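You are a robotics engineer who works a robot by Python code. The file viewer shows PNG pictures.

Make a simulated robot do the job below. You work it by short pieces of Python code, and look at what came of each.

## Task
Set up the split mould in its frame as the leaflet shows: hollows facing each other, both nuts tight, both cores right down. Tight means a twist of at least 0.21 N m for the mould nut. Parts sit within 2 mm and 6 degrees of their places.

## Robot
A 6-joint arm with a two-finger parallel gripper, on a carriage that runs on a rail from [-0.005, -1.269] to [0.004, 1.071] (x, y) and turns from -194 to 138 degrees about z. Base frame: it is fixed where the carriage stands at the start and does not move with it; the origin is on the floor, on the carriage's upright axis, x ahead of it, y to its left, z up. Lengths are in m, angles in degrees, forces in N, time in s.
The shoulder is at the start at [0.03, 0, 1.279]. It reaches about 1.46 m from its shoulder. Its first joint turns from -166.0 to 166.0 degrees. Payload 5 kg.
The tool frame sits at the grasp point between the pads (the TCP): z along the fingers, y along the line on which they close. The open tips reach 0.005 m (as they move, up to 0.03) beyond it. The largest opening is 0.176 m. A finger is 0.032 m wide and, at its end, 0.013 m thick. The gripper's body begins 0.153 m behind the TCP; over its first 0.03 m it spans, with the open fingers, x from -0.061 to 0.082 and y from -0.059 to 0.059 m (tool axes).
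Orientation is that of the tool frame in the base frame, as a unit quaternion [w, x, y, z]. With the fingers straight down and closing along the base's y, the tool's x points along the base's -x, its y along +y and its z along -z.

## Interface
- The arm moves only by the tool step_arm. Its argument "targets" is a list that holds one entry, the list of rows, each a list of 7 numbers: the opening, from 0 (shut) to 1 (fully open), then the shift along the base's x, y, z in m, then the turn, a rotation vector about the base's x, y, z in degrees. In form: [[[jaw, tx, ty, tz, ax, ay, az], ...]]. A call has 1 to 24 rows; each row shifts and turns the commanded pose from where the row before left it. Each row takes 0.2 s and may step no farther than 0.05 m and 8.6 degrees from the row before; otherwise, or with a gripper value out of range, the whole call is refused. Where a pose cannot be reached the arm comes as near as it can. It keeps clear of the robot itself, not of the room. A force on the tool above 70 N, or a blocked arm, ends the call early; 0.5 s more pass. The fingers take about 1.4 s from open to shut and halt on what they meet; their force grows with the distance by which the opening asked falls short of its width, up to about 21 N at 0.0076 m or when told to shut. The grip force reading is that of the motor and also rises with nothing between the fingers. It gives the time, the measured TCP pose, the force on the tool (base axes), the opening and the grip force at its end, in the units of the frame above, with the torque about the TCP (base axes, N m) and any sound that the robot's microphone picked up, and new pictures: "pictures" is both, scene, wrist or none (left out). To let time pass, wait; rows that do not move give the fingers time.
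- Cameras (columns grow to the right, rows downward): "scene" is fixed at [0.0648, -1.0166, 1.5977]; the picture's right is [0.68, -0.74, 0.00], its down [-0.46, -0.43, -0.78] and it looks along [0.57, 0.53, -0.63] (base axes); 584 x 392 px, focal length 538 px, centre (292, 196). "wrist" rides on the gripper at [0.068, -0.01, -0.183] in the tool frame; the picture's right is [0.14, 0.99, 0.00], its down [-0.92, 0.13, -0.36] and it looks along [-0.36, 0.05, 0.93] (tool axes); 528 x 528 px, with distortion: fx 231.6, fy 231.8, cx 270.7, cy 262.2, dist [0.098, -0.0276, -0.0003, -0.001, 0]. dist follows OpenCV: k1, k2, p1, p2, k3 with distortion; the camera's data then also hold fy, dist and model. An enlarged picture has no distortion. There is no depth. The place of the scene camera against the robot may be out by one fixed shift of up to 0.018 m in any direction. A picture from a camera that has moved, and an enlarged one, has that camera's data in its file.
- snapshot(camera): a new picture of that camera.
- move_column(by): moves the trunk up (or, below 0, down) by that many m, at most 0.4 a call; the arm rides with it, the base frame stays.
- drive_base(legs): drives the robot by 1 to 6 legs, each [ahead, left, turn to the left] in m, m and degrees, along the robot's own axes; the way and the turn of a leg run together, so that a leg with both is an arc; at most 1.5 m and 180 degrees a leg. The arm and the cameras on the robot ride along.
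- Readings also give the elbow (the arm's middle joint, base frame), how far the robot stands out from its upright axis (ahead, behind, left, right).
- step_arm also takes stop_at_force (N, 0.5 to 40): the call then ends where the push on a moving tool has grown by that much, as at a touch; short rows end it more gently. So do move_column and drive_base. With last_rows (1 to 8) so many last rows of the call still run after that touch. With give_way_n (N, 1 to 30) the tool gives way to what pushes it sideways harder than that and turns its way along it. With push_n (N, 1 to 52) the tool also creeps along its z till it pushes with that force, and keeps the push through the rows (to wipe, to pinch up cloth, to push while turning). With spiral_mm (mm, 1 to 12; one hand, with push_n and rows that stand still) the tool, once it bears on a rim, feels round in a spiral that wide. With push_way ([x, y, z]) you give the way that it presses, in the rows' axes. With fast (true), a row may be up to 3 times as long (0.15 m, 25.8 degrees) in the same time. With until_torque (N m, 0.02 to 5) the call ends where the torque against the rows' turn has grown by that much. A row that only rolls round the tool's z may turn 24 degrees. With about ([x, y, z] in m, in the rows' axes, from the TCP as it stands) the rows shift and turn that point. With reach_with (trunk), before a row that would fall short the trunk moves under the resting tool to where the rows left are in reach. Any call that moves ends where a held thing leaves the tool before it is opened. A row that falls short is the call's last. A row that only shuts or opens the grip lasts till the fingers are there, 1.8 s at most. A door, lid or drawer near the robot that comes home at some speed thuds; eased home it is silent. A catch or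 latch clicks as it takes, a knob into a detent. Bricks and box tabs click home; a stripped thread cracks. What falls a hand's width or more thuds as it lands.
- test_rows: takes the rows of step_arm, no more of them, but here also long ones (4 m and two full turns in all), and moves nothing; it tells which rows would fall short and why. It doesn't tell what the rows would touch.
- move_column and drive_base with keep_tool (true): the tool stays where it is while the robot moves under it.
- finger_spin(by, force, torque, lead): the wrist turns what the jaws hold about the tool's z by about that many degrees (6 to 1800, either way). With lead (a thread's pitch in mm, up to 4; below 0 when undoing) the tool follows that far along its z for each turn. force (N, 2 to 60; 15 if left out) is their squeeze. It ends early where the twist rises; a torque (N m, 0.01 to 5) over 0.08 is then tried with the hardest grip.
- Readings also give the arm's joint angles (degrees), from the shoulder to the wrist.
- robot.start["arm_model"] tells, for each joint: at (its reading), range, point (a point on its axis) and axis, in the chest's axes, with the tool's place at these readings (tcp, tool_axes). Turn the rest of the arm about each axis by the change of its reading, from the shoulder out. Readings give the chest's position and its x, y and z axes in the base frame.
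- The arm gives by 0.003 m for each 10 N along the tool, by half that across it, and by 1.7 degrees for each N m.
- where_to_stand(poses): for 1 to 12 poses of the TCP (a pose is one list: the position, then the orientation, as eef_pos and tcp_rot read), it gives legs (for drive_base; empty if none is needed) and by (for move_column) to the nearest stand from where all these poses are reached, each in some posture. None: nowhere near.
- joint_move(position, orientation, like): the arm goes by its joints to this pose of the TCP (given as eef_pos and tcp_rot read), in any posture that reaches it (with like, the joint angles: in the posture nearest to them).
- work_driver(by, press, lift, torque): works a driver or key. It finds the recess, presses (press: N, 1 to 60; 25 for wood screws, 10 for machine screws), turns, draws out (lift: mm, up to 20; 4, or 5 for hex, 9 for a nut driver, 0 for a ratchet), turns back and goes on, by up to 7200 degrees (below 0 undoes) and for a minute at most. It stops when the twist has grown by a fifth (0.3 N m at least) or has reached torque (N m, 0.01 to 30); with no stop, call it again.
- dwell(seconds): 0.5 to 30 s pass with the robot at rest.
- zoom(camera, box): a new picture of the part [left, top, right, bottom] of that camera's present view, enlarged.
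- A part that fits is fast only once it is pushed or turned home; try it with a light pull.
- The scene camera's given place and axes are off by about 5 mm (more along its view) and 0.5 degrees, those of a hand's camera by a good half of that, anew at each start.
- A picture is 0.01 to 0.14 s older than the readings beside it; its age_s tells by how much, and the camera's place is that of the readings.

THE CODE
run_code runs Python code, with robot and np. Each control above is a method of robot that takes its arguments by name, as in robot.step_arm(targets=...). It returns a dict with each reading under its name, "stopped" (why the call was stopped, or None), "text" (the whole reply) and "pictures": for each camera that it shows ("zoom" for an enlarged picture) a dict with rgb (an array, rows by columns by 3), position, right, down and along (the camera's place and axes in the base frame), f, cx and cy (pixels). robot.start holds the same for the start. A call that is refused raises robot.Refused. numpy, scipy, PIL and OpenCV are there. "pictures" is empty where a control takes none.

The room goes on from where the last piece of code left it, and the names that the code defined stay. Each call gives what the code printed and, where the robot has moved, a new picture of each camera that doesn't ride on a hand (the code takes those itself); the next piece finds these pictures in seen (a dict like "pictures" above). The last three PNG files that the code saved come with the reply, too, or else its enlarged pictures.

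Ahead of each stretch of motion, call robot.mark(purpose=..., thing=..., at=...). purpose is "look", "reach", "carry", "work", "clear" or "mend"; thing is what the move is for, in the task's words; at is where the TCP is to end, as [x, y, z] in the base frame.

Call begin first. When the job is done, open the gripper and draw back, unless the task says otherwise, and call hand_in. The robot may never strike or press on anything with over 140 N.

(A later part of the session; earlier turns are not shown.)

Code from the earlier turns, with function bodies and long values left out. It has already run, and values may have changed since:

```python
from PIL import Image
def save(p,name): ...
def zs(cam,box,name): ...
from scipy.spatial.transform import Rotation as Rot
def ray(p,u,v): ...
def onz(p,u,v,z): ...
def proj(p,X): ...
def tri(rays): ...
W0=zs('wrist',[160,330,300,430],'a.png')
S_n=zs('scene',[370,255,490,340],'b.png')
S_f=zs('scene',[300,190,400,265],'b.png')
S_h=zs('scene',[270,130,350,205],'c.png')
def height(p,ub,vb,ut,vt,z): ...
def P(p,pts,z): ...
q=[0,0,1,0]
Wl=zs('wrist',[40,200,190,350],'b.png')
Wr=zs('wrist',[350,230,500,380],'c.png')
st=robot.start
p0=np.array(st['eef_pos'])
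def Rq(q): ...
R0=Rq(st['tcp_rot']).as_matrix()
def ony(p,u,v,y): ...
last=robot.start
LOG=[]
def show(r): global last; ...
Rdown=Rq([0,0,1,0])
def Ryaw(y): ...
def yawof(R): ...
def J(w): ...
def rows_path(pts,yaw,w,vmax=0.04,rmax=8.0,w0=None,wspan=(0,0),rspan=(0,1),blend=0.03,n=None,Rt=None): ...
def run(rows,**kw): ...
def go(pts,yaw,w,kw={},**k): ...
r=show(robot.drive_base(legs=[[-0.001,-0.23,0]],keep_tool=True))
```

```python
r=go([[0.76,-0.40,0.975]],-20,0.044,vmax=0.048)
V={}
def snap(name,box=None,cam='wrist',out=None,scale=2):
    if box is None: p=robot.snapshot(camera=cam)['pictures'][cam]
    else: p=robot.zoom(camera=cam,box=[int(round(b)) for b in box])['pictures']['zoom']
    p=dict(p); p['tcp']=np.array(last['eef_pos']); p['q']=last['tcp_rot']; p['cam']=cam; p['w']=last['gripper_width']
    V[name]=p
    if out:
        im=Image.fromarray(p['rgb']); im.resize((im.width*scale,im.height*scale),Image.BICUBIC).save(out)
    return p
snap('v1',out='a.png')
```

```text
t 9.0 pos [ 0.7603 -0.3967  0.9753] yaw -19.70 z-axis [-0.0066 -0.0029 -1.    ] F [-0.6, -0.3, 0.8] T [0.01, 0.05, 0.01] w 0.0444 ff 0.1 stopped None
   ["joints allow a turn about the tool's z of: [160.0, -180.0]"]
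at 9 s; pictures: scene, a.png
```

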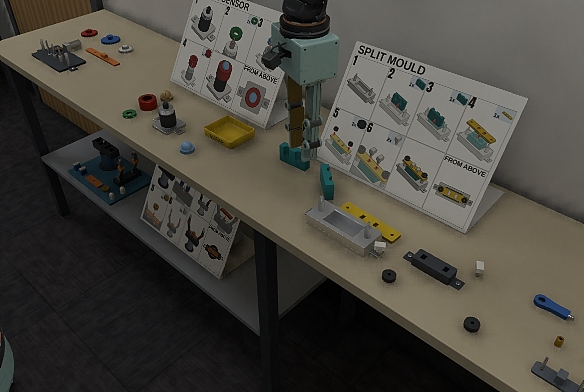

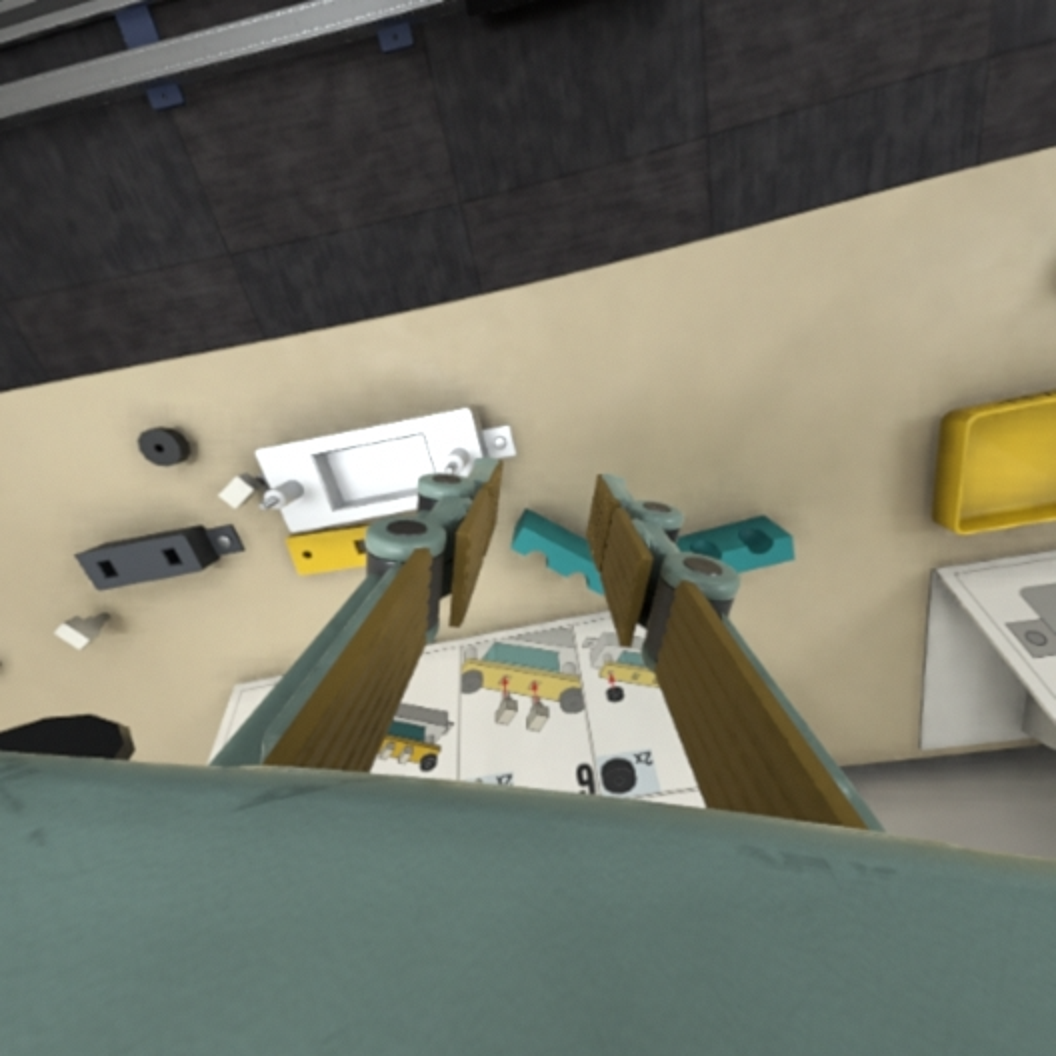

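```python
print(robot.snapshot(camera='wrist')['text'])
p=V['v1']; R=Rq(p['q']).as_matrix()
print(R.T@(p['position']-p['tcp']), R.T@p['right'],R.T@p['down'],R.T@p['along'])
print(R0.T@(W0['position']-p0), R0.T@W0['right'],R0.T@W0['down'],R0.T@W0['along'])
snap('v1f',[120,170,260,310],out='a.png')
snap('v1h',[245,200,405,360],out='b.png')
snap('v1c',[60,190,170,300],out='c.png')
snap('v1s',[280,110,340,175],cam='scene')
snap('v1t',[225,215,325,315])
snap('v1d',[20,240,130,350]);
```

```text
taken
[ 0.0662 -0.0125 -0.1825] [ 0.1364  0.9906 -0.0016] [-0.9235  0.1265 -0.362 ] [-0.3584  0.0509  0.9322]
[ 0.0681 -0.0101 -0.1836] [ 0.1369  0.9906 -0.0022] [-0.9233  0.1268 -0.3627] [-0.3589  0.0517  0.9319]
at 9 s; pictures: a.png, b.png, c.png
```

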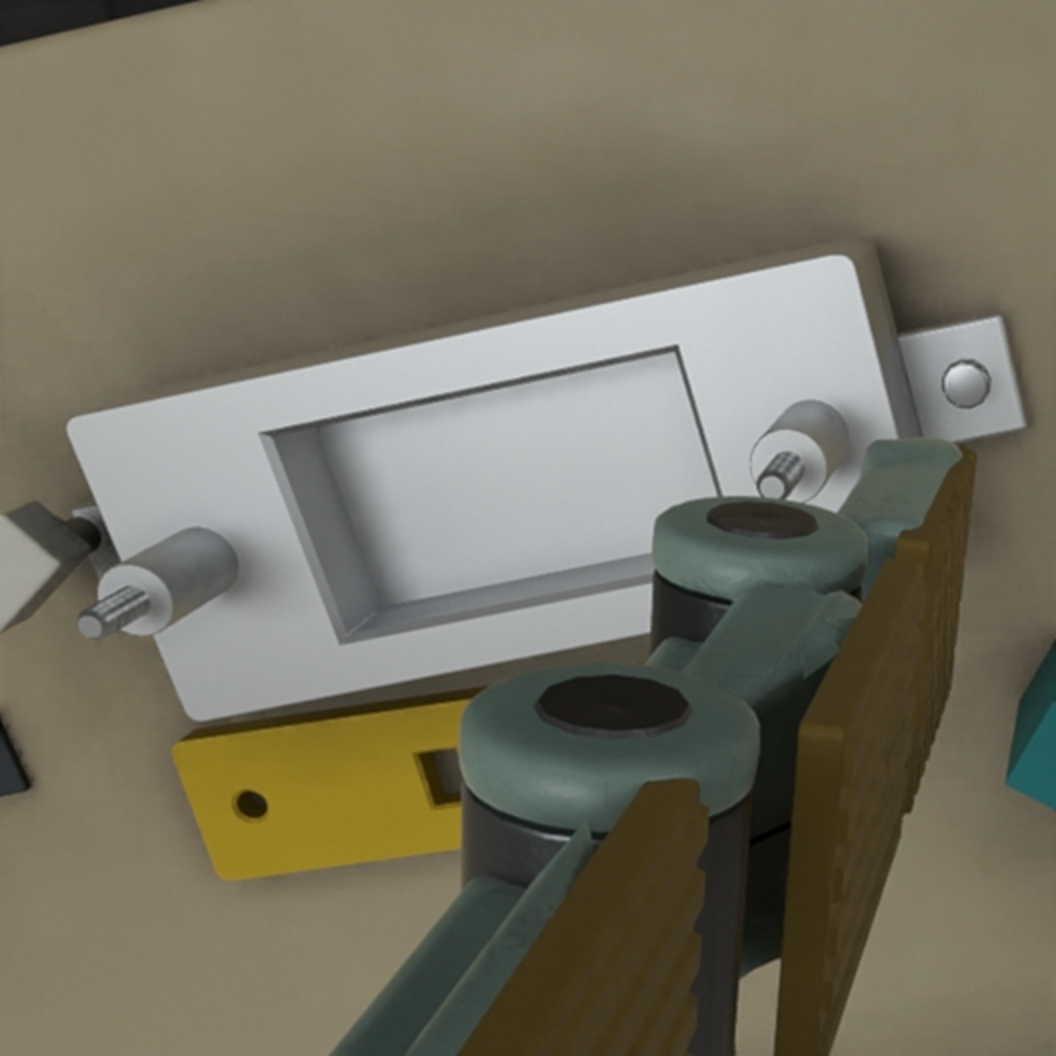

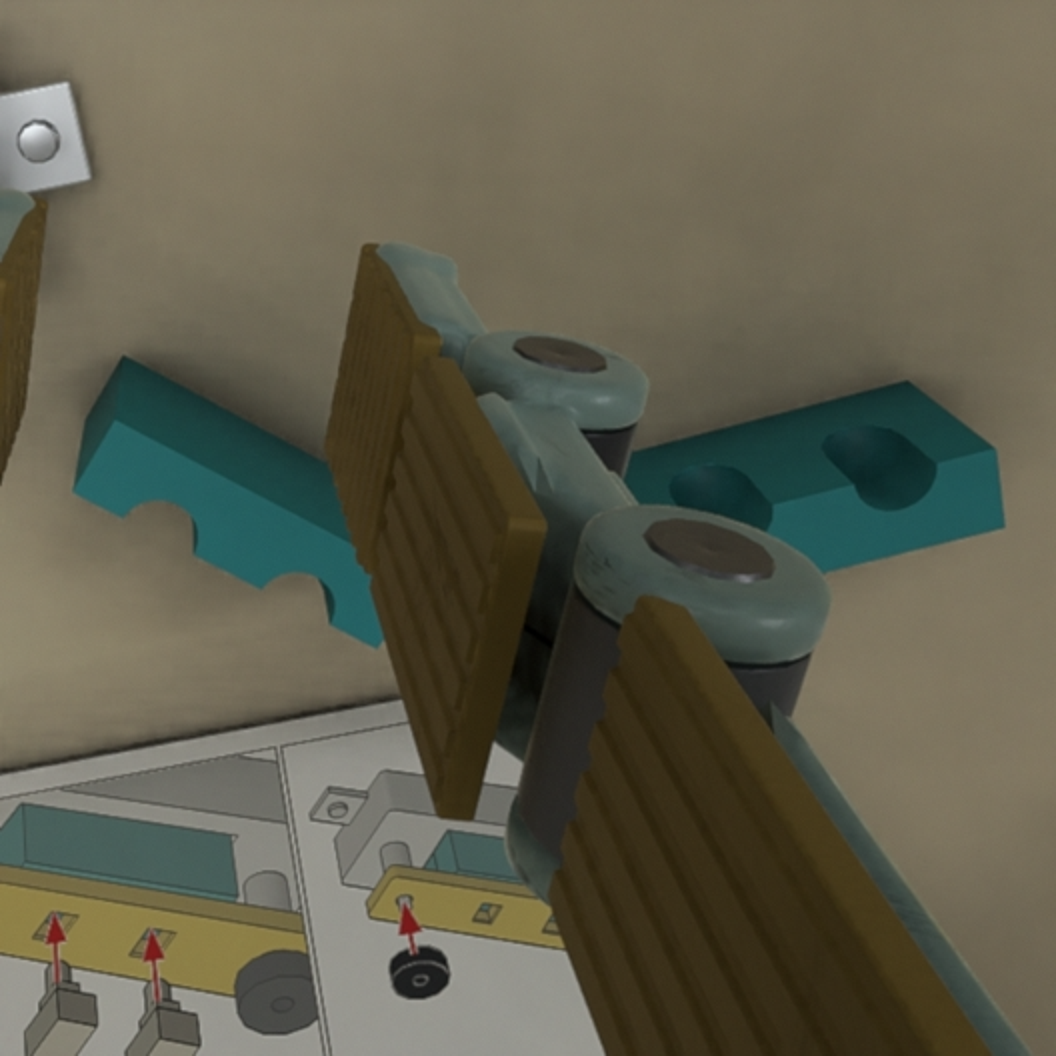

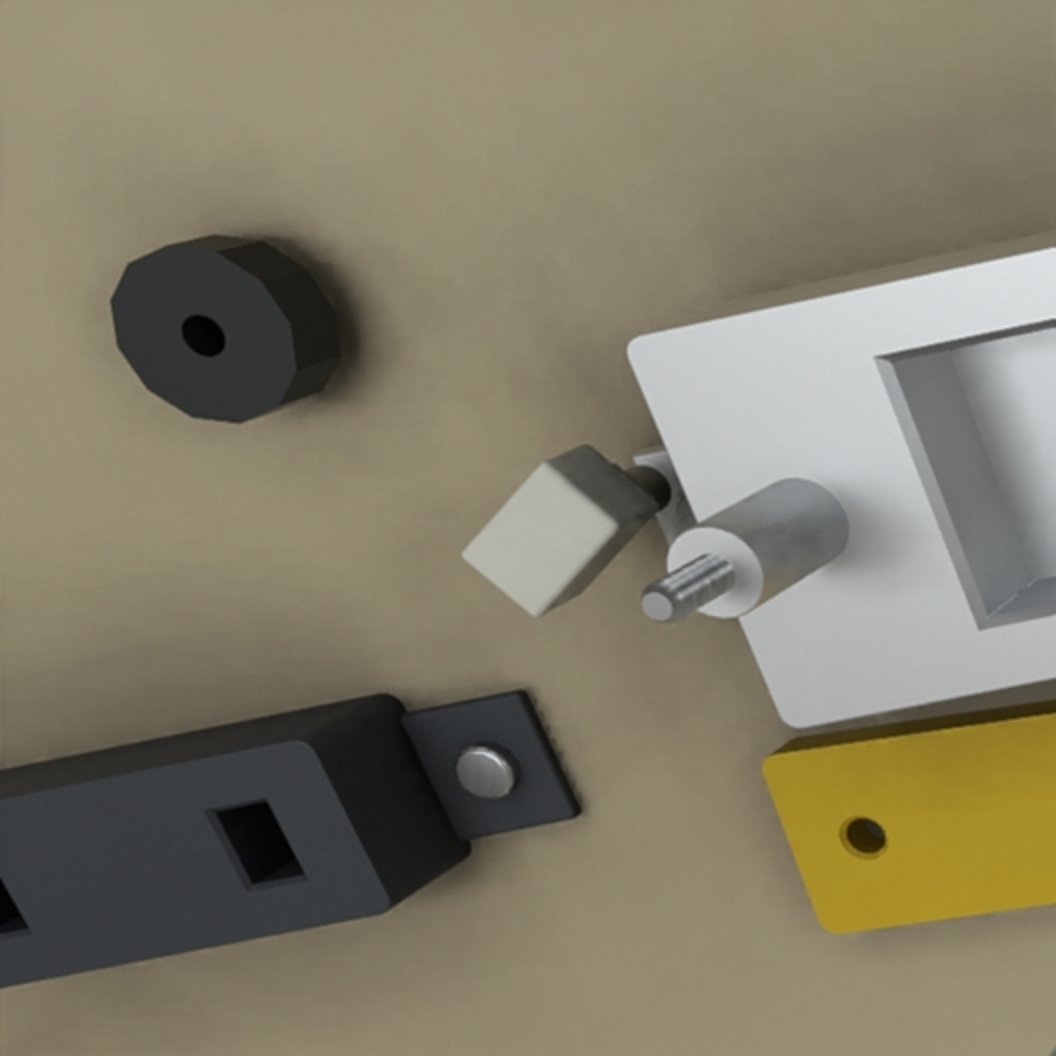

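```python
from scipy.optimize import least_squares
def camR(p):
    M=np.c_[p['right'],p['down'],p['along']]; U,_,Vt=np.linalg.svd(M); return U@Vt
Mrot=Rot.from_matrix([R0.T@camR(W0), Rq(V['v1']['q']).as_matrix().T@camR(V['v1']), Rdown.as_matrix().T@camR(W0)]).mean().as_matrix()
Mpos=np.array([0.0681,-0.0099,-0.1835])
def toolpose(p):
    R=camR(p)@Mrot.T; return p['position']-R@Mpos,R
def refresh():
    global last
    p=robot.snapshot(camera='wrist')['pictures']['wrist']; t,R=toolpose(p)
    last=dict(last); last['eef_pos']=t; q=Rot.from_matrix(R).as_quat(); last['tcp_rot']=[q[3],q[0],q[1],q[2]]
    print('rest pos',t,'yaw %.2f'%yawof(Rot.from_matrix(R)),'z',R[:,2]); return t
refresh(); print(toolpose(V['v1'])[0],toolpose(V['v1f'])[0],toolpose(V['v1d'])[0])
for n,p,c in [('W0',W0,'wrist'),('S_n',S_n,'scene'),('S_f',S_f,'scene'),('S_h',S_h,'scene'),('Wl',Wl,'wrist'),('Wr',Wr,'wrist')]:
    V[n]=dict(p); V[n]['cam']=c
OBS=[]
def add(view,**k):
    for n,(u,v) in k.items(): OBS.append((view,n,u/2,v/2))
add('W0',n1=(579.5,570),n2=(148,532))
add('S_n',n1=(208,178),n2=(975,625))
add('S_f',sp=(288,56),sm=(783,334),p_mp=(290,301),p_pp=(427,200),p_mm=(614,494),bm=(1023,467),c1a=(846,536),c1b=(961,549),c1c=(954,601),c1d=(839,586))
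add('S_h',At_mp=(264,160),At_pp=(318,123),At_mm=(534,278),At_pm=(584,240),Ab_mp=(267,313),Ab_mm=(531,434),Ab_pm=(581,396),Bt1=(748,576),Bt2=(838,571),Bt3=(781,354),Bt4=(695,359),Bb1=(740,735))
add('v1f',sp=(773,486),sm=(92,626),p_mp=(679,345),p_mm=(260,433),p_pm=(341,645),bm=(250,805),tp=(967,383))
add('v1h',At_mp=(997,449),At_pp=(1005,526),Ab_mp=(908,380),Bt1=(115,421),Bt2=(74,491),Bt3=(379,647),Bb1=(124,355))
add('v1c',n1=(203,335),c1a=(545,460),c1b=(619,525),c1c=(537,616),c1d=(461,554))
CAL={'wrist':np.zeros(6),'scene':np.zeros(6)}
def cor(p,cal=None,e=None):
    c=(cal or CAL)[p['cam']]; R=camR(p); q=dict(p)
    R2=R@Rot.from_rotvec(c[3:]).as_matrix(); q['position']=p['position']+R@c[:3]
    q['right'],q['down'],q['along']=R2.T; return q
PT={}
FOBS=[]  # finger tip corners: view, side(y sign), x sign, u, v
def addf(view,side,xs,u,v): FOBS.append((view,side,xs,u/2,v/2))
V['Wl']['w']=V['Wr']['w']=0.176
addf('Wl',-1,1,861,183);addf('Wl',-1,-1,867,443);addf('Wr',1,1,238,177);addf('Wr',1,-1,161,412)
addf('v1h',1,1,361,244);addf('v1h',1,-1,326,446);addf('v1h',-1,1,48,202)
def bundle(verbose=True):
    global PT,TIP
    names=sorted({n for _,n,_,_ in OBS}); 
    names=[n for n in names if len({tuple(np.round(V[v]['position'],2)) for v,m,_,_ in OBS if m==n})>1]
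    ob=[o for o in OBS if o[1] in names]
    X0=np.array([tri([ray(cor(V[v]),a,b) for v,m,a,b in ob if m==n])[0] for n in names])
    ws=sorted({round(V[v]['w'],3) for v,*_ in FOBS})
    def res(x):
        cal={'wrist':x[:6],'scene':x[6:12]}; X=x[12+len(ws):].reshape(-1,3); C={}
        out=[]
        for v,n,a,b in ob:
            if v not in C: C[v]=cor(V[v],cal)
            out+=list((proj(C[v],X[names.index(n)])[0]-[a,b])/np.hypot(0.6,V[v]['f']*0.0004))
        for v,s,xs,a,b in FOBS:
            if v not in C: C[v]=cor(V[v],cal)
            t,R=toolpose(V[v]); w=V[v]['w']
            out+=list((proj(C[v],t+R@np.array([xs*0.016,s*w/2,x[12+ws.index(round(w,3))]]))[0]-[a,b])/1.5)
        out+=list(x[:3]/0.003)+list(x[3:6]/0.006)+list(x[6:9]/0.012)+list(x[9:12]/0.009)
        return np.array(out)
    s=least_squares(res,np.r_[CAL['wrist'],CAL['scene'],[0.02]*len(ws),X0.ravel()],x_scale=0.001,loss='soft_l1',f_scale=2)
    CAL['wrist']=s.x[:6];CAL['scene']=s.x[6:12]; PT=dict(zip(names,s.x[12+len(ws):].reshape(-1,3))); TIP=dict(zip(ws,s.x[12:12+len(ws)]))
    sd=np.sqrt(np.diag(np.linalg.inv(s.jac.T@s.jac)))
    if verbose:
        print(CAL,'sd',sd[:12]); print('tips',TIP,sd[12:12+len(ws)]); print('rms',np.sqrt(np.mean(s.fun**2)))
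        for i,n in enumerate(names): print(n,PT[n],sd[12+len(ws)+3*i:][:3])
        for i,o in enumerate(ob+FOBS):
            if np.abs(s.fun[2*i:2*i+2]).max()>2: print('big',o,s.fun[2*i:2*i+2])
bundle()
```

```text
rest pos [ 0.7612 -0.3997  0.9743] yaw -19.72 z [-0.0069 -0.0026 -1.    ]
[ 0.7612 -0.3997  0.9743] [ 0.7612 -0.3997  0.9743] [ 0.7612 -0.3997  0.9743]
{'wrist': array([-0.0015, -0.0009, -0.0007, -0.001 , -0.0014, -0.001 ]), 'scene': array([-0.0065,  0.0066,  0.0002, -0.0043,  0.0006, -0.0011])} sd [0.0009 0.0012 0.0028 0.0031 0.0039 0.0018 0.0046 0.0071 0.0054 0.0059
 0.0037 0.0042]
tips {0.044: np.float64(0.028803967829194175), 0.176: np.float64(0.0038334132460746857)} [0.0032 0.003 ]
rms 5.9101755533882105
Ab_mp [ 0.8574 -0.2375  0.7964] [0.0018 0.0016 0.0054]
At_mp [ 0.8577 -0.2372  0.8407] [0.002  0.0018 0.0054]
At_pp [ 0.8769 -0.2362  0.8414] [0.0023 0.0019 0.0055]
Bb1 [ 0.8109 -0.426   0.7981] [0.0007 0.0008 0.0042]
Bt1 [ 0.8107 -0.4263  0.8431] [0.0007 0.0006 0.0041]
Bt2 [ 0.8254 -0.439   0.8426] [0.0007 0.0007 0.004 ]
Bt3 [ 0.8784 -0.3789  0.8423] [0.0013 0.0005 0.0043]
bm [ 0.8124 -0.609   0.8057] [0.0005 0.0016 0.0037]
c1a [ 0.7352 -0.6094  0.8409] [0.0006 0.0016 0.0036]
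c1b [ 0.7485 -0.6112  0.829 ] [0.0006 0.0016 0.0036]
c1c [ 0.7601 -0.6333  0.8234] [0.0007 0.0018 0.0036]
c1d [ 0.7463 -0.631   0.8359] [0.0006 0.0018 0.0036]
n1 [ 0.7094 -0.6723  0.8126] [0.0009 0.0019 0.0035]
n2 [ 0.7152 -0.8468  0.8109] [0.0022 0.0023 0.0046]
p_mm [ 0.7323 -0.5648  0.826 ] [0.0006 0.0014 0.0036]
p_mp [ 0.7326 -0.4814  0.8261] [0.0005 0.0009 0.0038]
sm [ 0.754  -0.5851  0.8662] [0.0005 0.0014 0.0035]
sp [ 0.7539 -0.4612  0.8667] [0.0004 0.0008 0.0038]
big ('S_f', 'c1a', 423.0, 268.0) [-12.1585   1.3296]
big ('S_f', 'c1b', 480.5, 274.5) [-40.714    1.4212]
big ('S_f', 'c1c', 477.0, 300.5) [11.4733 -1.597 ]
big ('S_f', 'c1d', 419.5, 293.0) [39.1591 -1.5552]
at 9 s; pictures: none, as the robot has not moved
```

```python
OBS[:]=[o for o in OBS if not(o[0]=='S_f' and o[1].startswith('c1'))]
add('S_f',c1a=(839,586),c1b=(846,536),c1c=(961,549),c1d=(954,601))
bundle()
def Pz(view,pts,z): return P(cor(V[view]),pts,z)
A=Pz('S_h',[(264,160),(534,278),(584,240),(318,123)],PT['At_mp'][2]); print(A,A.mean(0))
```

```text
{'wrist': array([-0.0012, -0.0008, -0.0009, -0.0004, -0.0025, -0.0012]), 'scene': array([-0.0023,  0.0091,  0.0027, -0.0024, -0.0026,  0.0001])} sd [0.0009 0.0012 0.0028 0.0031 0.0039 0.0018 0.0045 0.0069 0.0053 0.0057
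 0.0037 0.0042]
tips {0.044: np.float64(0.028672037602524254), 0.176: np.float64(0.0036745214642859942)} [0.0032 0.003 ]
rms 0.3057568953457722
Ab_mp [ 0.8572 -0.2378  0.7966] [0.0018 0.0016 0.0054]
At_mp [ 0.8578 -0.2373  0.8406] [0.002  0.0018 0.0053]
At_pp [ 0.8769 -0.2363  0.8412] [0.0023 0.0018 0.0055]
Bb1 [ 0.8109 -0.4261  0.7979] [0.0007 0.0008 0.0042]
Bt1 [ 0.8108 -0.4264  0.8426] [0.0007 0.0006 0.0041]
Bt2 [ 0.8256 -0.4392  0.8421] [0.0007 0.0007 0.004 ]
Bt3 [ 0.8786 -0.3789  0.8418] [0.0013 0.0005 0.0043]
bm [ 0.8122 -0.6093  0.8057] [0.0005 0.0016 0.0037]
c1a [ 0.736  -0.616   0.8318] [0.0006 0.0016 0.0036]
c1b [ 0.7476 -0.6091  0.8322] [0.0006 0.0016 0.0036]
c1c [ 0.7587 -0.6274  0.8323] [0.0006 0.0017 0.0036]
c1d [ 0.7471 -0.6345  0.832 ] [0.0006 0.0017 0.0036]
n1 [ 0.7092 -0.6727  0.8127] [0.0009 0.0019 0.0035]
n2 [ 0.7136 -0.8469  0.8123] [0.002  0.0023 0.0046]
p_mm [ 0.7323 -0.5652  0.8258] [0.0006 0.0014 0.0037]
p_mp [ 0.7326 -0.4817  0.8258] [0.0005 0.0009 0.0038]
sm [ 0.754  -0.5856  0.8658] [0.0005 0.0014 0.0035]
sp [ 0.754  -0.4615  0.8662] [0.0004 0.0008 0.0038]
[[ 0.8577 -0.2372  0.8406]
 [ 0.8647 -0.3168  0.8406]
 [ 0.8841 -0.3151  0.8406]
 [ 0.8779 -0.2358  0.8406]] [ 0.8711 -0.2762  0.8406]
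at 9 s; pictures: none, as the robot has not moved
```

```python
r=go([[0.868,-0.280,0.925],[0.871,-0.276,0.897]],-85.25,0.044,vmax=0.04,rmax=8.4)
refresh()
snap('v2',out='a.png')
snap('v2a',[205,180,345,320],out='b.png')
```

```text
t 11.3 pos [ 0.8691 -0.2741  0.897 ] yaw -85.22 z-axis [ 0.0001 -0.0028 -1.    ] F [-0.3, 0.1, 0.1] T [0.0, -0.01, 0.02] w 0.0444 ff 0.1 stopped None
   ["joints allow a turn about the tool's z of: [90.0, -250.0]"]
rest pos [ 0.8696 -0.2752  0.8984] yaw -85.18 z [-0.0009 -0.0054 -1.    ]
at 11 s; pictures: scene, a.png, b.png
```

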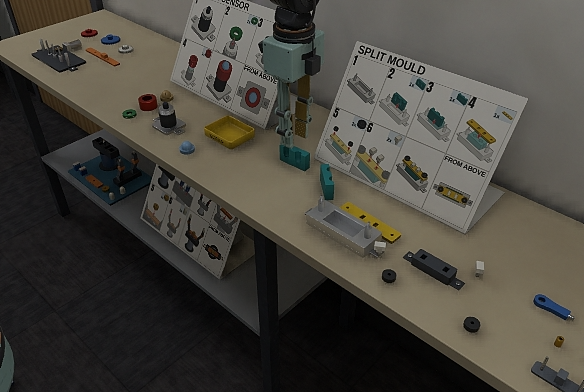

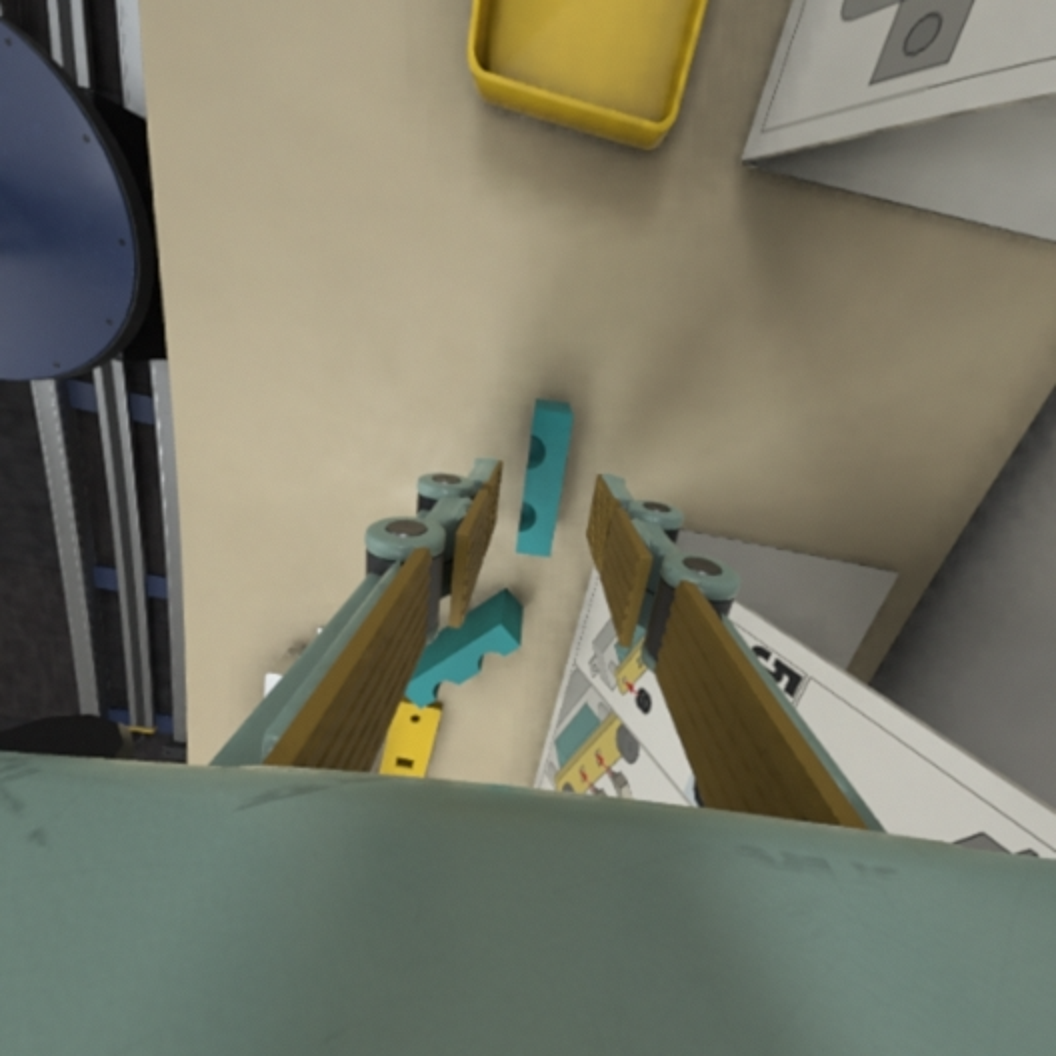

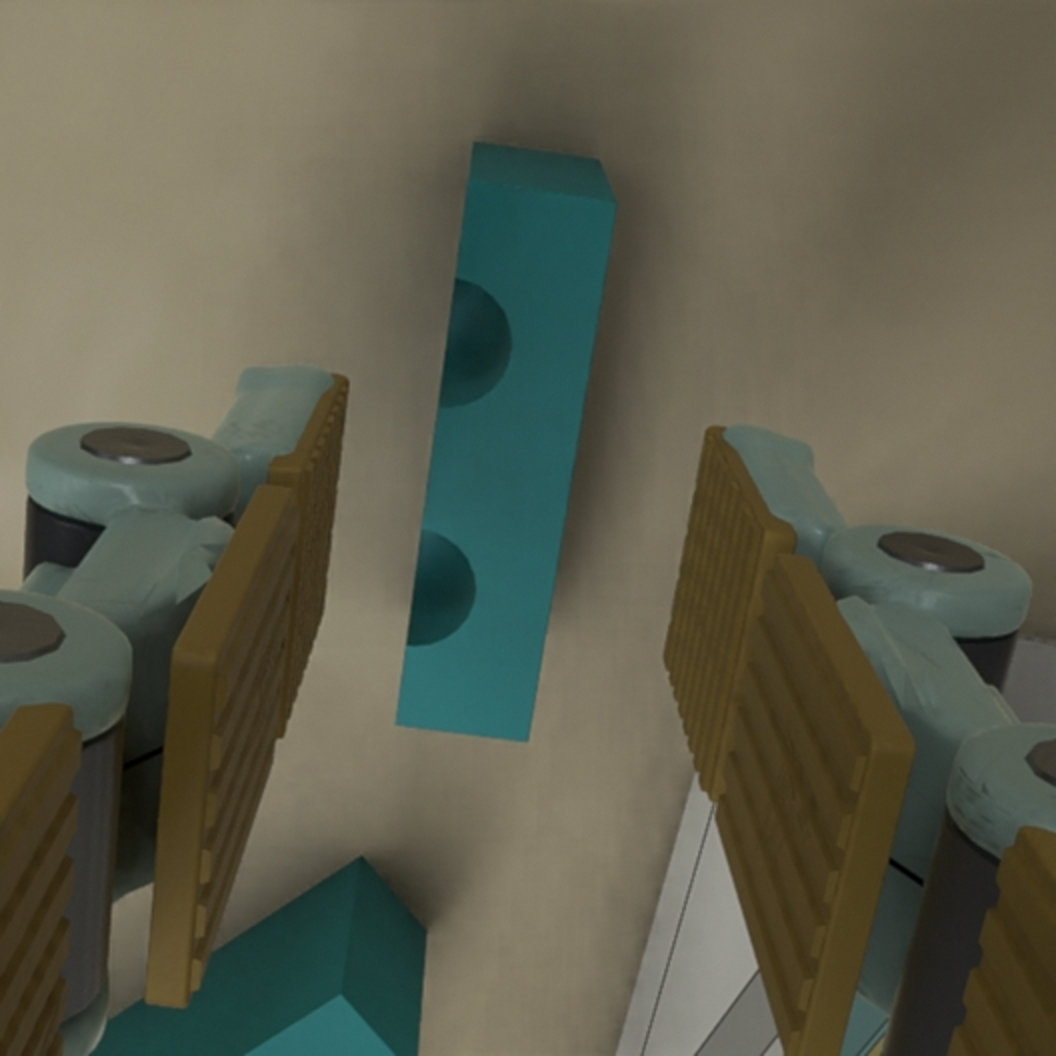

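```python
snap('v2b',[180,285,285,390],out='a.png')
snap('v2s',[262,110,330,175],cam='scene',out='b.png')
add('v2a',Ab_mp=(474,141),At_mp=(468,183),At_pp=(617,203),At_mm=(396,725),At_pm=(529,742),Bb4=(362,856),Bt4=(342,995))
add('S_h',Bb4=(689,520))
addf('v2a',1,1,706,427);addf('v2a',1,-1,663,661);addf('v2a',-1,1,350,377);addf('v2a',-1,-1,324,614)
bundle()
```

```text
{'wrist': array([-0.0018, -0.0011, -0.0009, -0.0018,  0.0002, -0.0014]), 'scene': array([-0.0023,  0.0107,  0.0038,  0.0002, -0.003 ,  0.0007])} sd [0.0007 0.0012 0.0028 0.0027 0.0029 0.0017 0.0042 0.0064 0.0051 0.0049
 0.0034 0.0039]
tips {0.044: np.float64(0.028702748644169586), 0.176: np.float64(0.0036912085157404955)} [0.0031 0.003 ]
rms 0.34118454590650665
Ab_mp [ 0.8558 -0.2384  0.8   ] [0.0003 0.0003 0.0034]
At_mm [ 0.8621 -0.3181  0.8446] [0.0002 0.0005 0.0033]
At_mp [ 0.8556 -0.2387  0.8449] [0.0002 0.0002 0.0033]
At_pm [ 0.882  -0.3165  0.8445] [0.0002 0.0005 0.0033]
At_pp [ 0.8754 -0.237   0.8442] [0.0002 0.0002 0.0033]
Bb1 [ 0.8106 -0.4255  0.7999] [0.0005 0.0006 0.0036]
Bb4 [ 0.8632 -0.3665  0.7993] [0.0003 0.0006 0.0034]
Bt1 [ 0.8104 -0.4259  0.8445] [0.0005 0.0005 0.0035]
Bt2 [ 0.8251 -0.4386  0.844 ] [0.0005 0.0005 0.0035]
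Bt3 [ 0.8776 -0.3786  0.8441] [0.0008 0.0004 0.0036]
Bt4 [ 0.8632 -0.3661  0.8446] [0.0003 0.0006 0.0033]
bm [ 0.8123 -0.608   0.8067] [0.0005 0.0012 0.0035]
c1a [ 0.7363 -0.6148  0.8327] [0.0006 0.0012 0.0034]
c1b [ 0.7479 -0.6079  0.8331] [0.0005 0.0012 0.0034]
c1c [ 0.7589 -0.6261  0.8332] [0.0005 0.0013 0.0034]
c1d [ 0.7474 -0.6333  0.8328] [0.0006 0.0013 0.0034]
n1 [ 0.7097 -0.6714  0.8133] [0.0008 0.0015 0.0034]
n2 [ 0.7141 -0.8453  0.8123] [0.0019 0.0018 0.0043]
p_mm [ 0.7325 -0.5641  0.8269] [0.0005 0.001  0.0034]
p_mp [ 0.7327 -0.481   0.8273] [0.0005 0.0007 0.0035]
sm [ 0.7541 -0.5845  0.8667] [0.0004 0.0011 0.0034]
sp [ 0.7538 -0.4609  0.8678] [0.0004 0.0005 0.0034]
at 11 s; pictures: a.png, b.png
```

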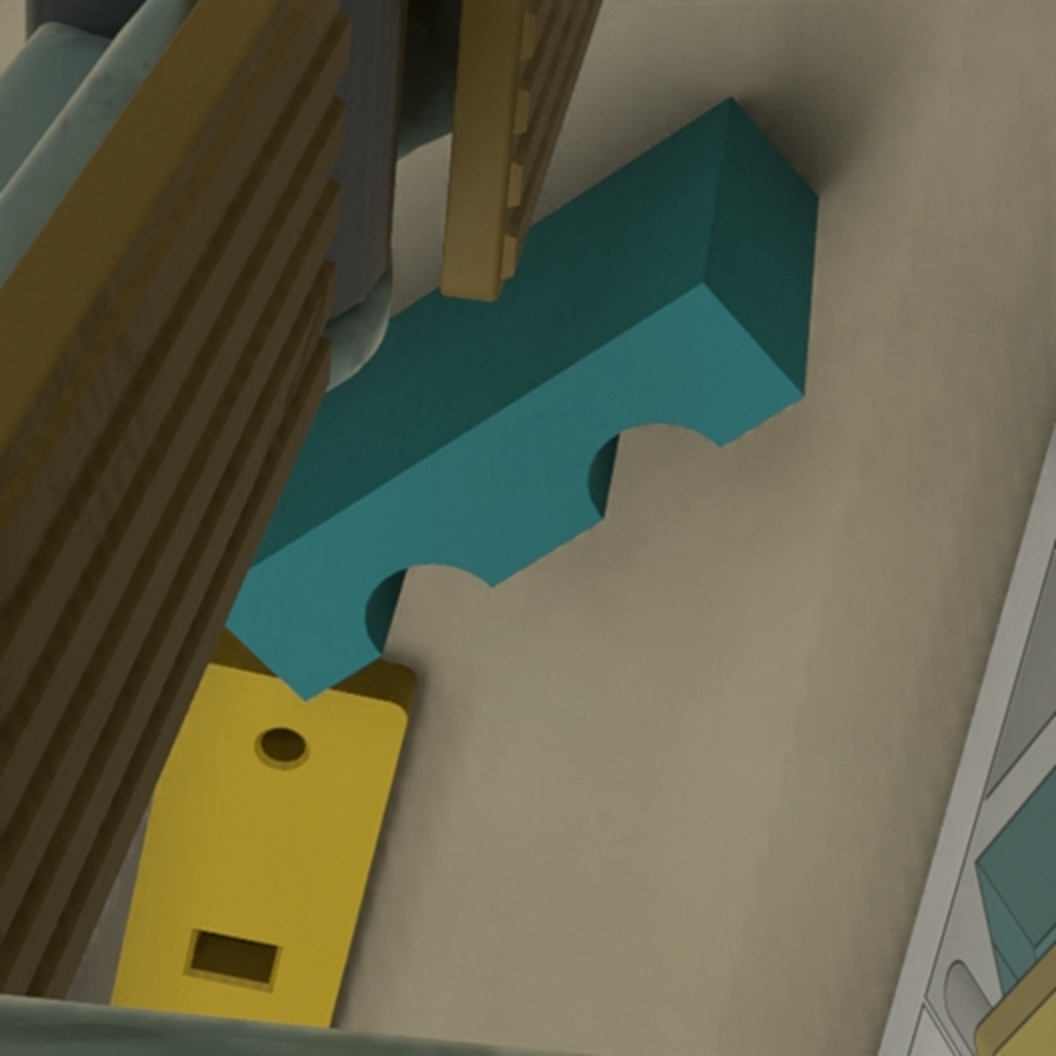

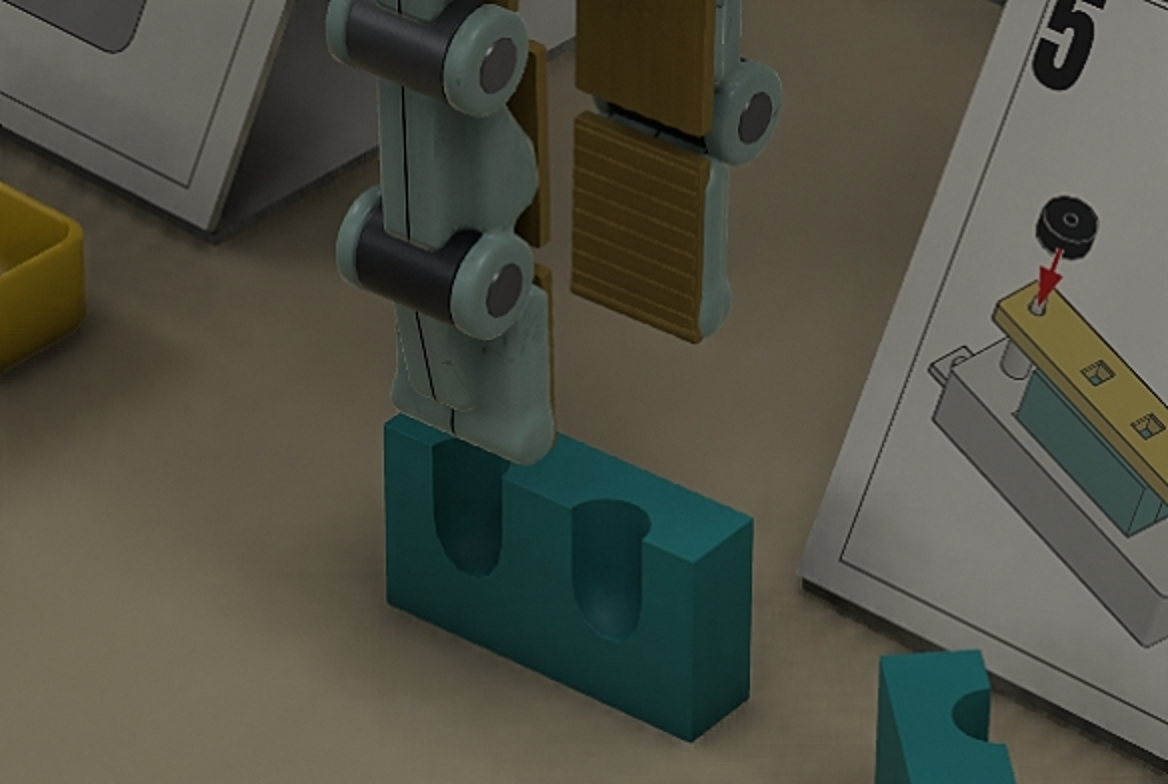

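```python
add('v2b',Bb4=(731,97),Bt4=(704,282),Bt3=(805,396),Bt2=(305,701),bp=(281,748))
add('S_f',bp=(559,182))
r=go([[0.8688,-0.2776,0.857]],-85.3,0.036,vmax=0.02)
r=run([[0,0,0,0,0,0,0]])
refresh()
snap('v3a',[205,180,345,320],out='a.png')
```

```text
t 12.6 pos [ 0.8695 -0.278   0.8551] yaw -85.70 z-axis [ 0.0041  0.0044 -1.    ] F [1.0, -0.5, -0.6] T [-0.04, 0.01, -0.01] w 0.0364 ff 0.1 stopped None
   ["joints allow a turn about the tool's z of: [90.0, -250.0]"]
t 13.3 pos [ 0.8696 -0.2779  0.855 ] yaw -85.70 z-axis [ 0.0041  0.0044 -1.    ] F [-0.1, 0.8, -0.9] T [-0.03, 0.02, -0.01] w 0.02 ff 20.5 stopped None
   ['mean force: [0.15, -0.1, 0.04]', "joints allow a turn about the tool's z of: [90.0, -250.0]"]
rest pos [ 0.8712 -0.2784  0.856 ] yaw -85.63 z [ 0.0039  0.004  -1.    ]
at 13 s; pictures: scene, a.png
```

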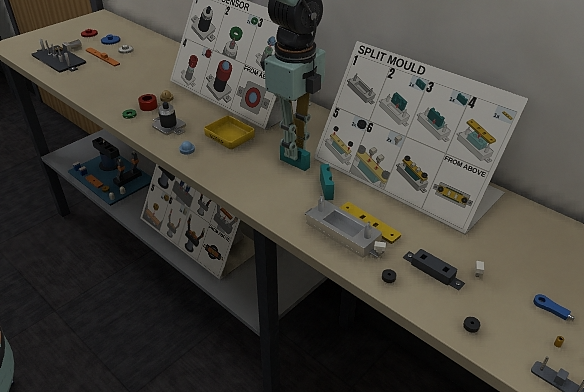

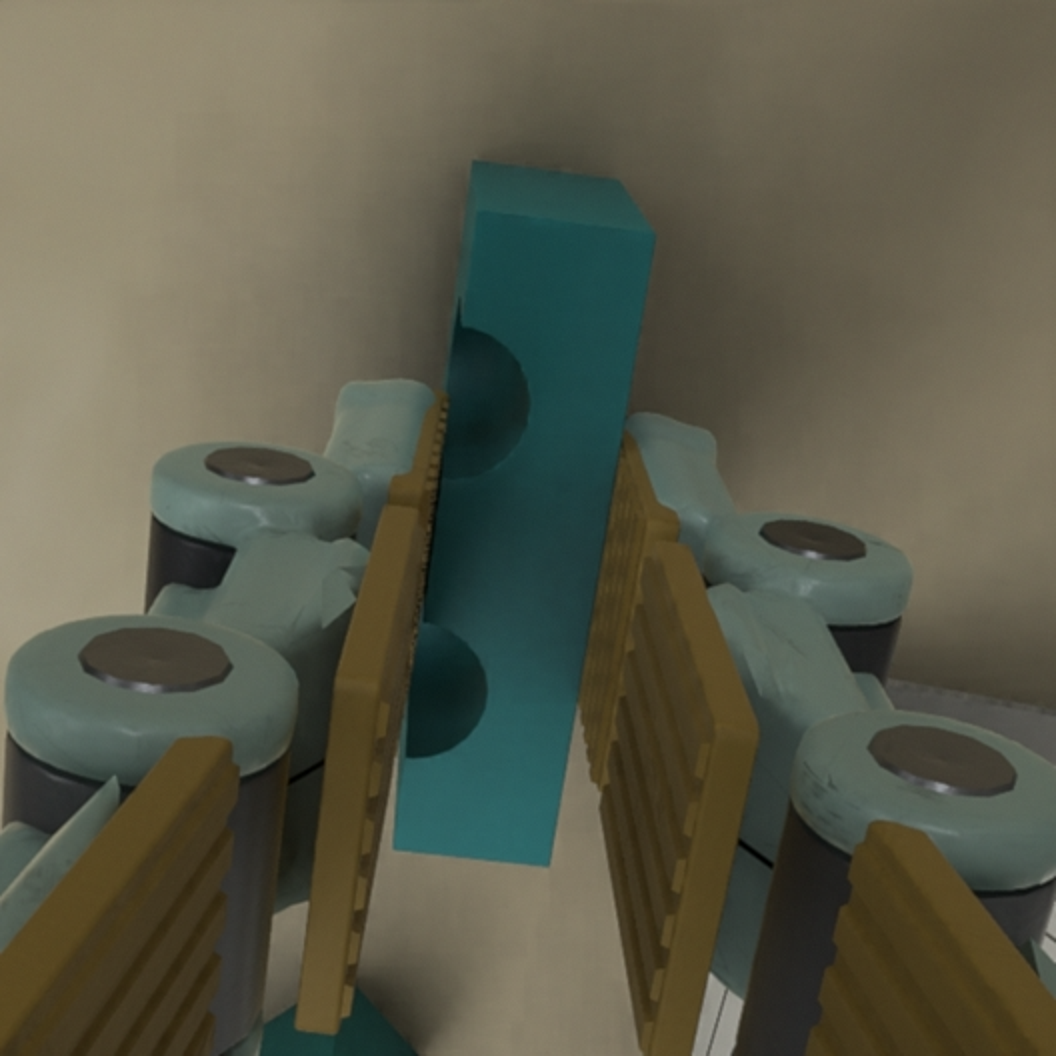

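```python
s=robot.snapshot(camera='wrist'); print(s.keys()); print({k:v for k,v in s['pictures']['wrist'].items() if k!='rgb'})
print(LOG[-1]['text']); print(LOG[-2]['text'])
am=robot.start['arm_model']
def fk(r):
    T=np.eye(4)
    for a,a0,pt,ax in zip(r['joint angles'],am['at'],am['point'],am['axis']):
        if not np.any(ax): continue
        R=Rot.from_rotvec(np.array(ax)/np.linalg.norm(ax)*np.radians(a-a0)).as_matrix(); M=np.eye(4); M[:3,:3]=R; M[:3,3]=np.array(pt)-R@pt; T=T@M
    return np.array(r['chest position'])+np.array(r['chest axes']).T@(T@np.r_[am['tcp'],1])[:3]
for r in [robot.start]+LOG: print(fk(r),r['eef_pos'],r['chest position'])
print(Pz('v3a',[(478,211),(655,234),(550,867),(393,848)],0.8445)); print(Pz('v3a',[(473,160),(621,180)],0.7996))
```

```text
dict_keys(['stopped', 'text', 'taken', 'pictures'])
{'position': array([ 0.8554, -0.212 ,  1.0397]), 'right': array([0.9773, 0.2118, 0.006 ]), 'down': array([ 0.1956, -0.9124,  0.3594]), 'along': array([ 0.0816, -0.3501, -0.9332]), 'f': 231.6, 'cx': 270.7, 'cy': 262.2, 'fy': 231.8, 'dist': array([ 0.098 , -0.0276, -0.0003, -0.001 ,  0.    ]), 'model': 'radial', 'age_s': 0.091}
t: 13.3
eef_pos: [0.8696, -0.2779, 0.855]
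tcp_rot: [0.0, 0.68, 0.733, 0.003]
wrist_force: [-0.1, 0.8, -0.9]
mean force: [0.15, -0.1, 0.04]
wrist_torque: [-0.03, 0.02, -0.01]
gripper_width: 0.02
finger_force: 20.5
joint angles: [3.6, 58.4, 0.0, 93.1, 0.4, 28.3, 81.9]
elbow: [0.6043, -0.2611, 1.5816]
joints allow a turn about the tool's z of: [90.0, -250.0]
trunk travel left (down, up): [-0.246, 0.104]
robot x, y, heading: [0.001, -0.2244, -0.1]
stands out: [0.932, 0.247, 1.528, 1.273]
chest position: [-0.0013, -0.2268, 1.278]
chest axes: [[1.0, 0.0, 0.0], [0.0, 1.0, 0.0], [0.0, 0.0, 1.0]]
t: 12.6
eef_pos: [0.8695, -0.278, 0.8551]
tcp_rot: [0.0, 0.68, 0.733, 0.003]
wrist_force: [1.0, -0.5, -0.6]
wrist_torque: [-0.04, 0.01, -0.01]
gripper_width: 0.0364
finger_force: 0.1
joint angles: [3.6, 58.4, 0.0, 93.1, 0.4, 28.3, 81.8]
elbow: [0.6043, -0.2611, 1.5816]
joints allow a turn about the tool's z of: [90.0, -250.0]
trunk travel left (down, up): [-0.246, 0.104]
robot x, y, heading: [0.001, -0.2244, -0.1]
stands out: [0.932, 0.247, 1.528, 1.273]
chest position: [-0.0015, -0.2267, 1.2781]
chest axes: [[1.0, 0.0, 0.0001], [0.0, 1.0, 0.0], [-0.0001, 0.0, 1.0]]
[ 0.1578 -0.6423  1.171 ] [0.1577, -0.6427, 1.1706] [0.0007, -0.0004, 1.2789]
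[ 0.1569 -0.6386  1.1703] [0.1564, -0.6389, 1.1716] [-0.0014, -0.2266, 1.278]
[ 0.7598 -0.3984  0.974 ] [0.7603, -0.3967, 0.9753] [-0.0013, -0.2269, 1.2781]
[ 0.8677 -0.275   0.8953] [0.8691, -0.2741, 0.897] [-0.0013, -0.2268, 1.278]
[ 0.8689 -0.2785  0.8553] [0.8695, -0.278, 0.8551] [-0.0015, -0.2267, 1.2781]
[ 0.8691 -0.2786  0.8551] [0.8696, -0.2779, 0.855] [-0.0013, -0.2268, 1.278]
[[ 0.8586 -0.2387  0.8445]
 [ 0.8781 -0.237   0.8445]
 [ 0.8845 -0.3162  0.8445]
 [ 0.8647 -0.3177  0.8445]]
[[ 0.8577 -0.2386  0.7996]
 [ 0.8776 -0.237   0.7996]]
at 13 s; pictures: none, as the robot has not moved
```

```python
from PIL import ImageDraw
def overlay(view,pts=None,lines=(),out='a.png',gain=1.0,p=None):
    p=cor(V[view]) if p is None else p
    im=Image.fromarray(np.clip(p['rgb']*float(gain),0,255).astype(np.uint8)); im=im.resize((im.width*2,im.height*2),Image.BICUBIC); d=ImageDraw.Draw(im)
    for n,X in (pts or {}).items():
        u,v=proj(p,X)[0]*2
        d.line([u-5,v,u+5,v],fill=(255,0,0)); d.line([u,v-5,u,v+5],fill=(255,0,0)); d.text((u+6,v+3),n,fill=(255,255,0))
    for L in lines:
        uv=proj(p,np.array(L))*2; d.line([tuple(x) for x in uv],fill=(255,0,255))
    im.save(out)
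snap('v3b',[200,290,305,395])
overlay('v3b',PT)
snap('v3s',[262,120,330,185],cam='scene'); overlay('v3s',PT,out='b.png')
```

```text
at 13 s; pictures: a.png, b.png
```

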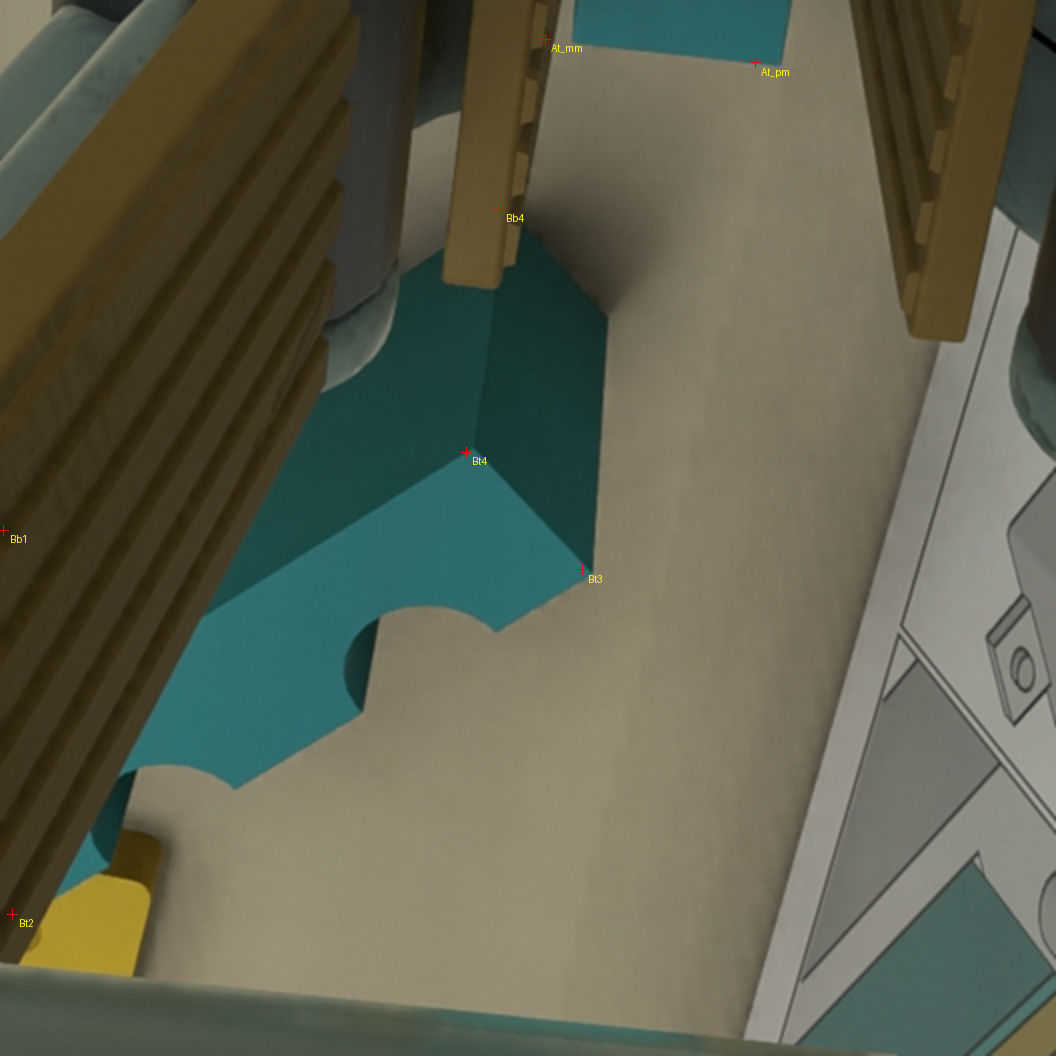

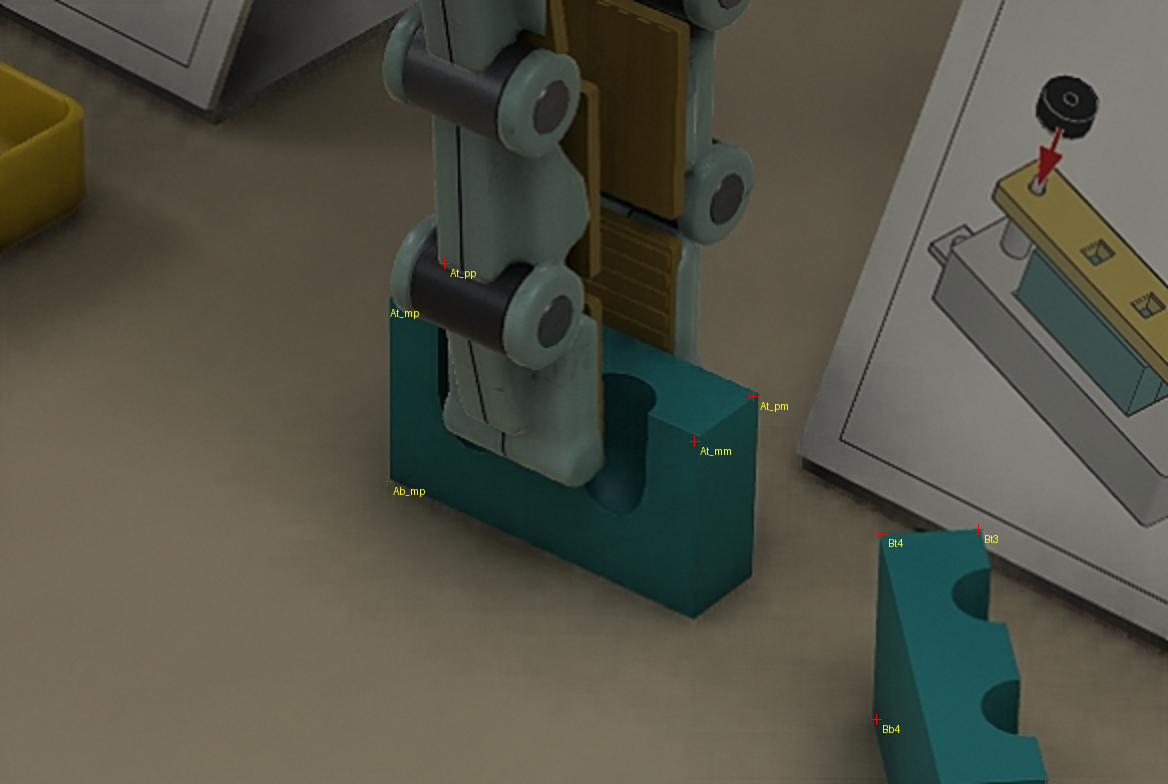

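```python
add('v3b',Bt4=(474,448),Bt3=(592,575))
robot.mark(purpose='carry',thing='first mould half',at=[0.764,-0.5226,0.863])
r=go([[0.869,-0.282,0.945],[0.762,-0.5226,0.945],[0.762,-0.5226,0.893]],-90,0,vmax=0.035,blend=0.05,rspan=(0.1,0.8))
refresh()
snap('v4a',[185,160,365,340],out='a.png')
snap('v4s',[300,185,400,260],cam='scene',out='b.png')
```

```text
t 16.4 pos [ 0.7612 -0.5229  0.8927] yaw -90.00 z-axis [ 0.     -0.0057 -1.    ] F [-0.4, 0.0, -0.1] T [-0.04, -0.06, -0.02] w 0.02 ff 20.4 stopped None
   ["joints allow a turn about the tool's z of: [100.0, -240.0]"]
rest pos [ 0.7612 -0.5242  0.8932] yaw -89.91 z [-0.002  -0.0048 -1.    ]
at 16 s; pictures: scene, a.png, b.png
```

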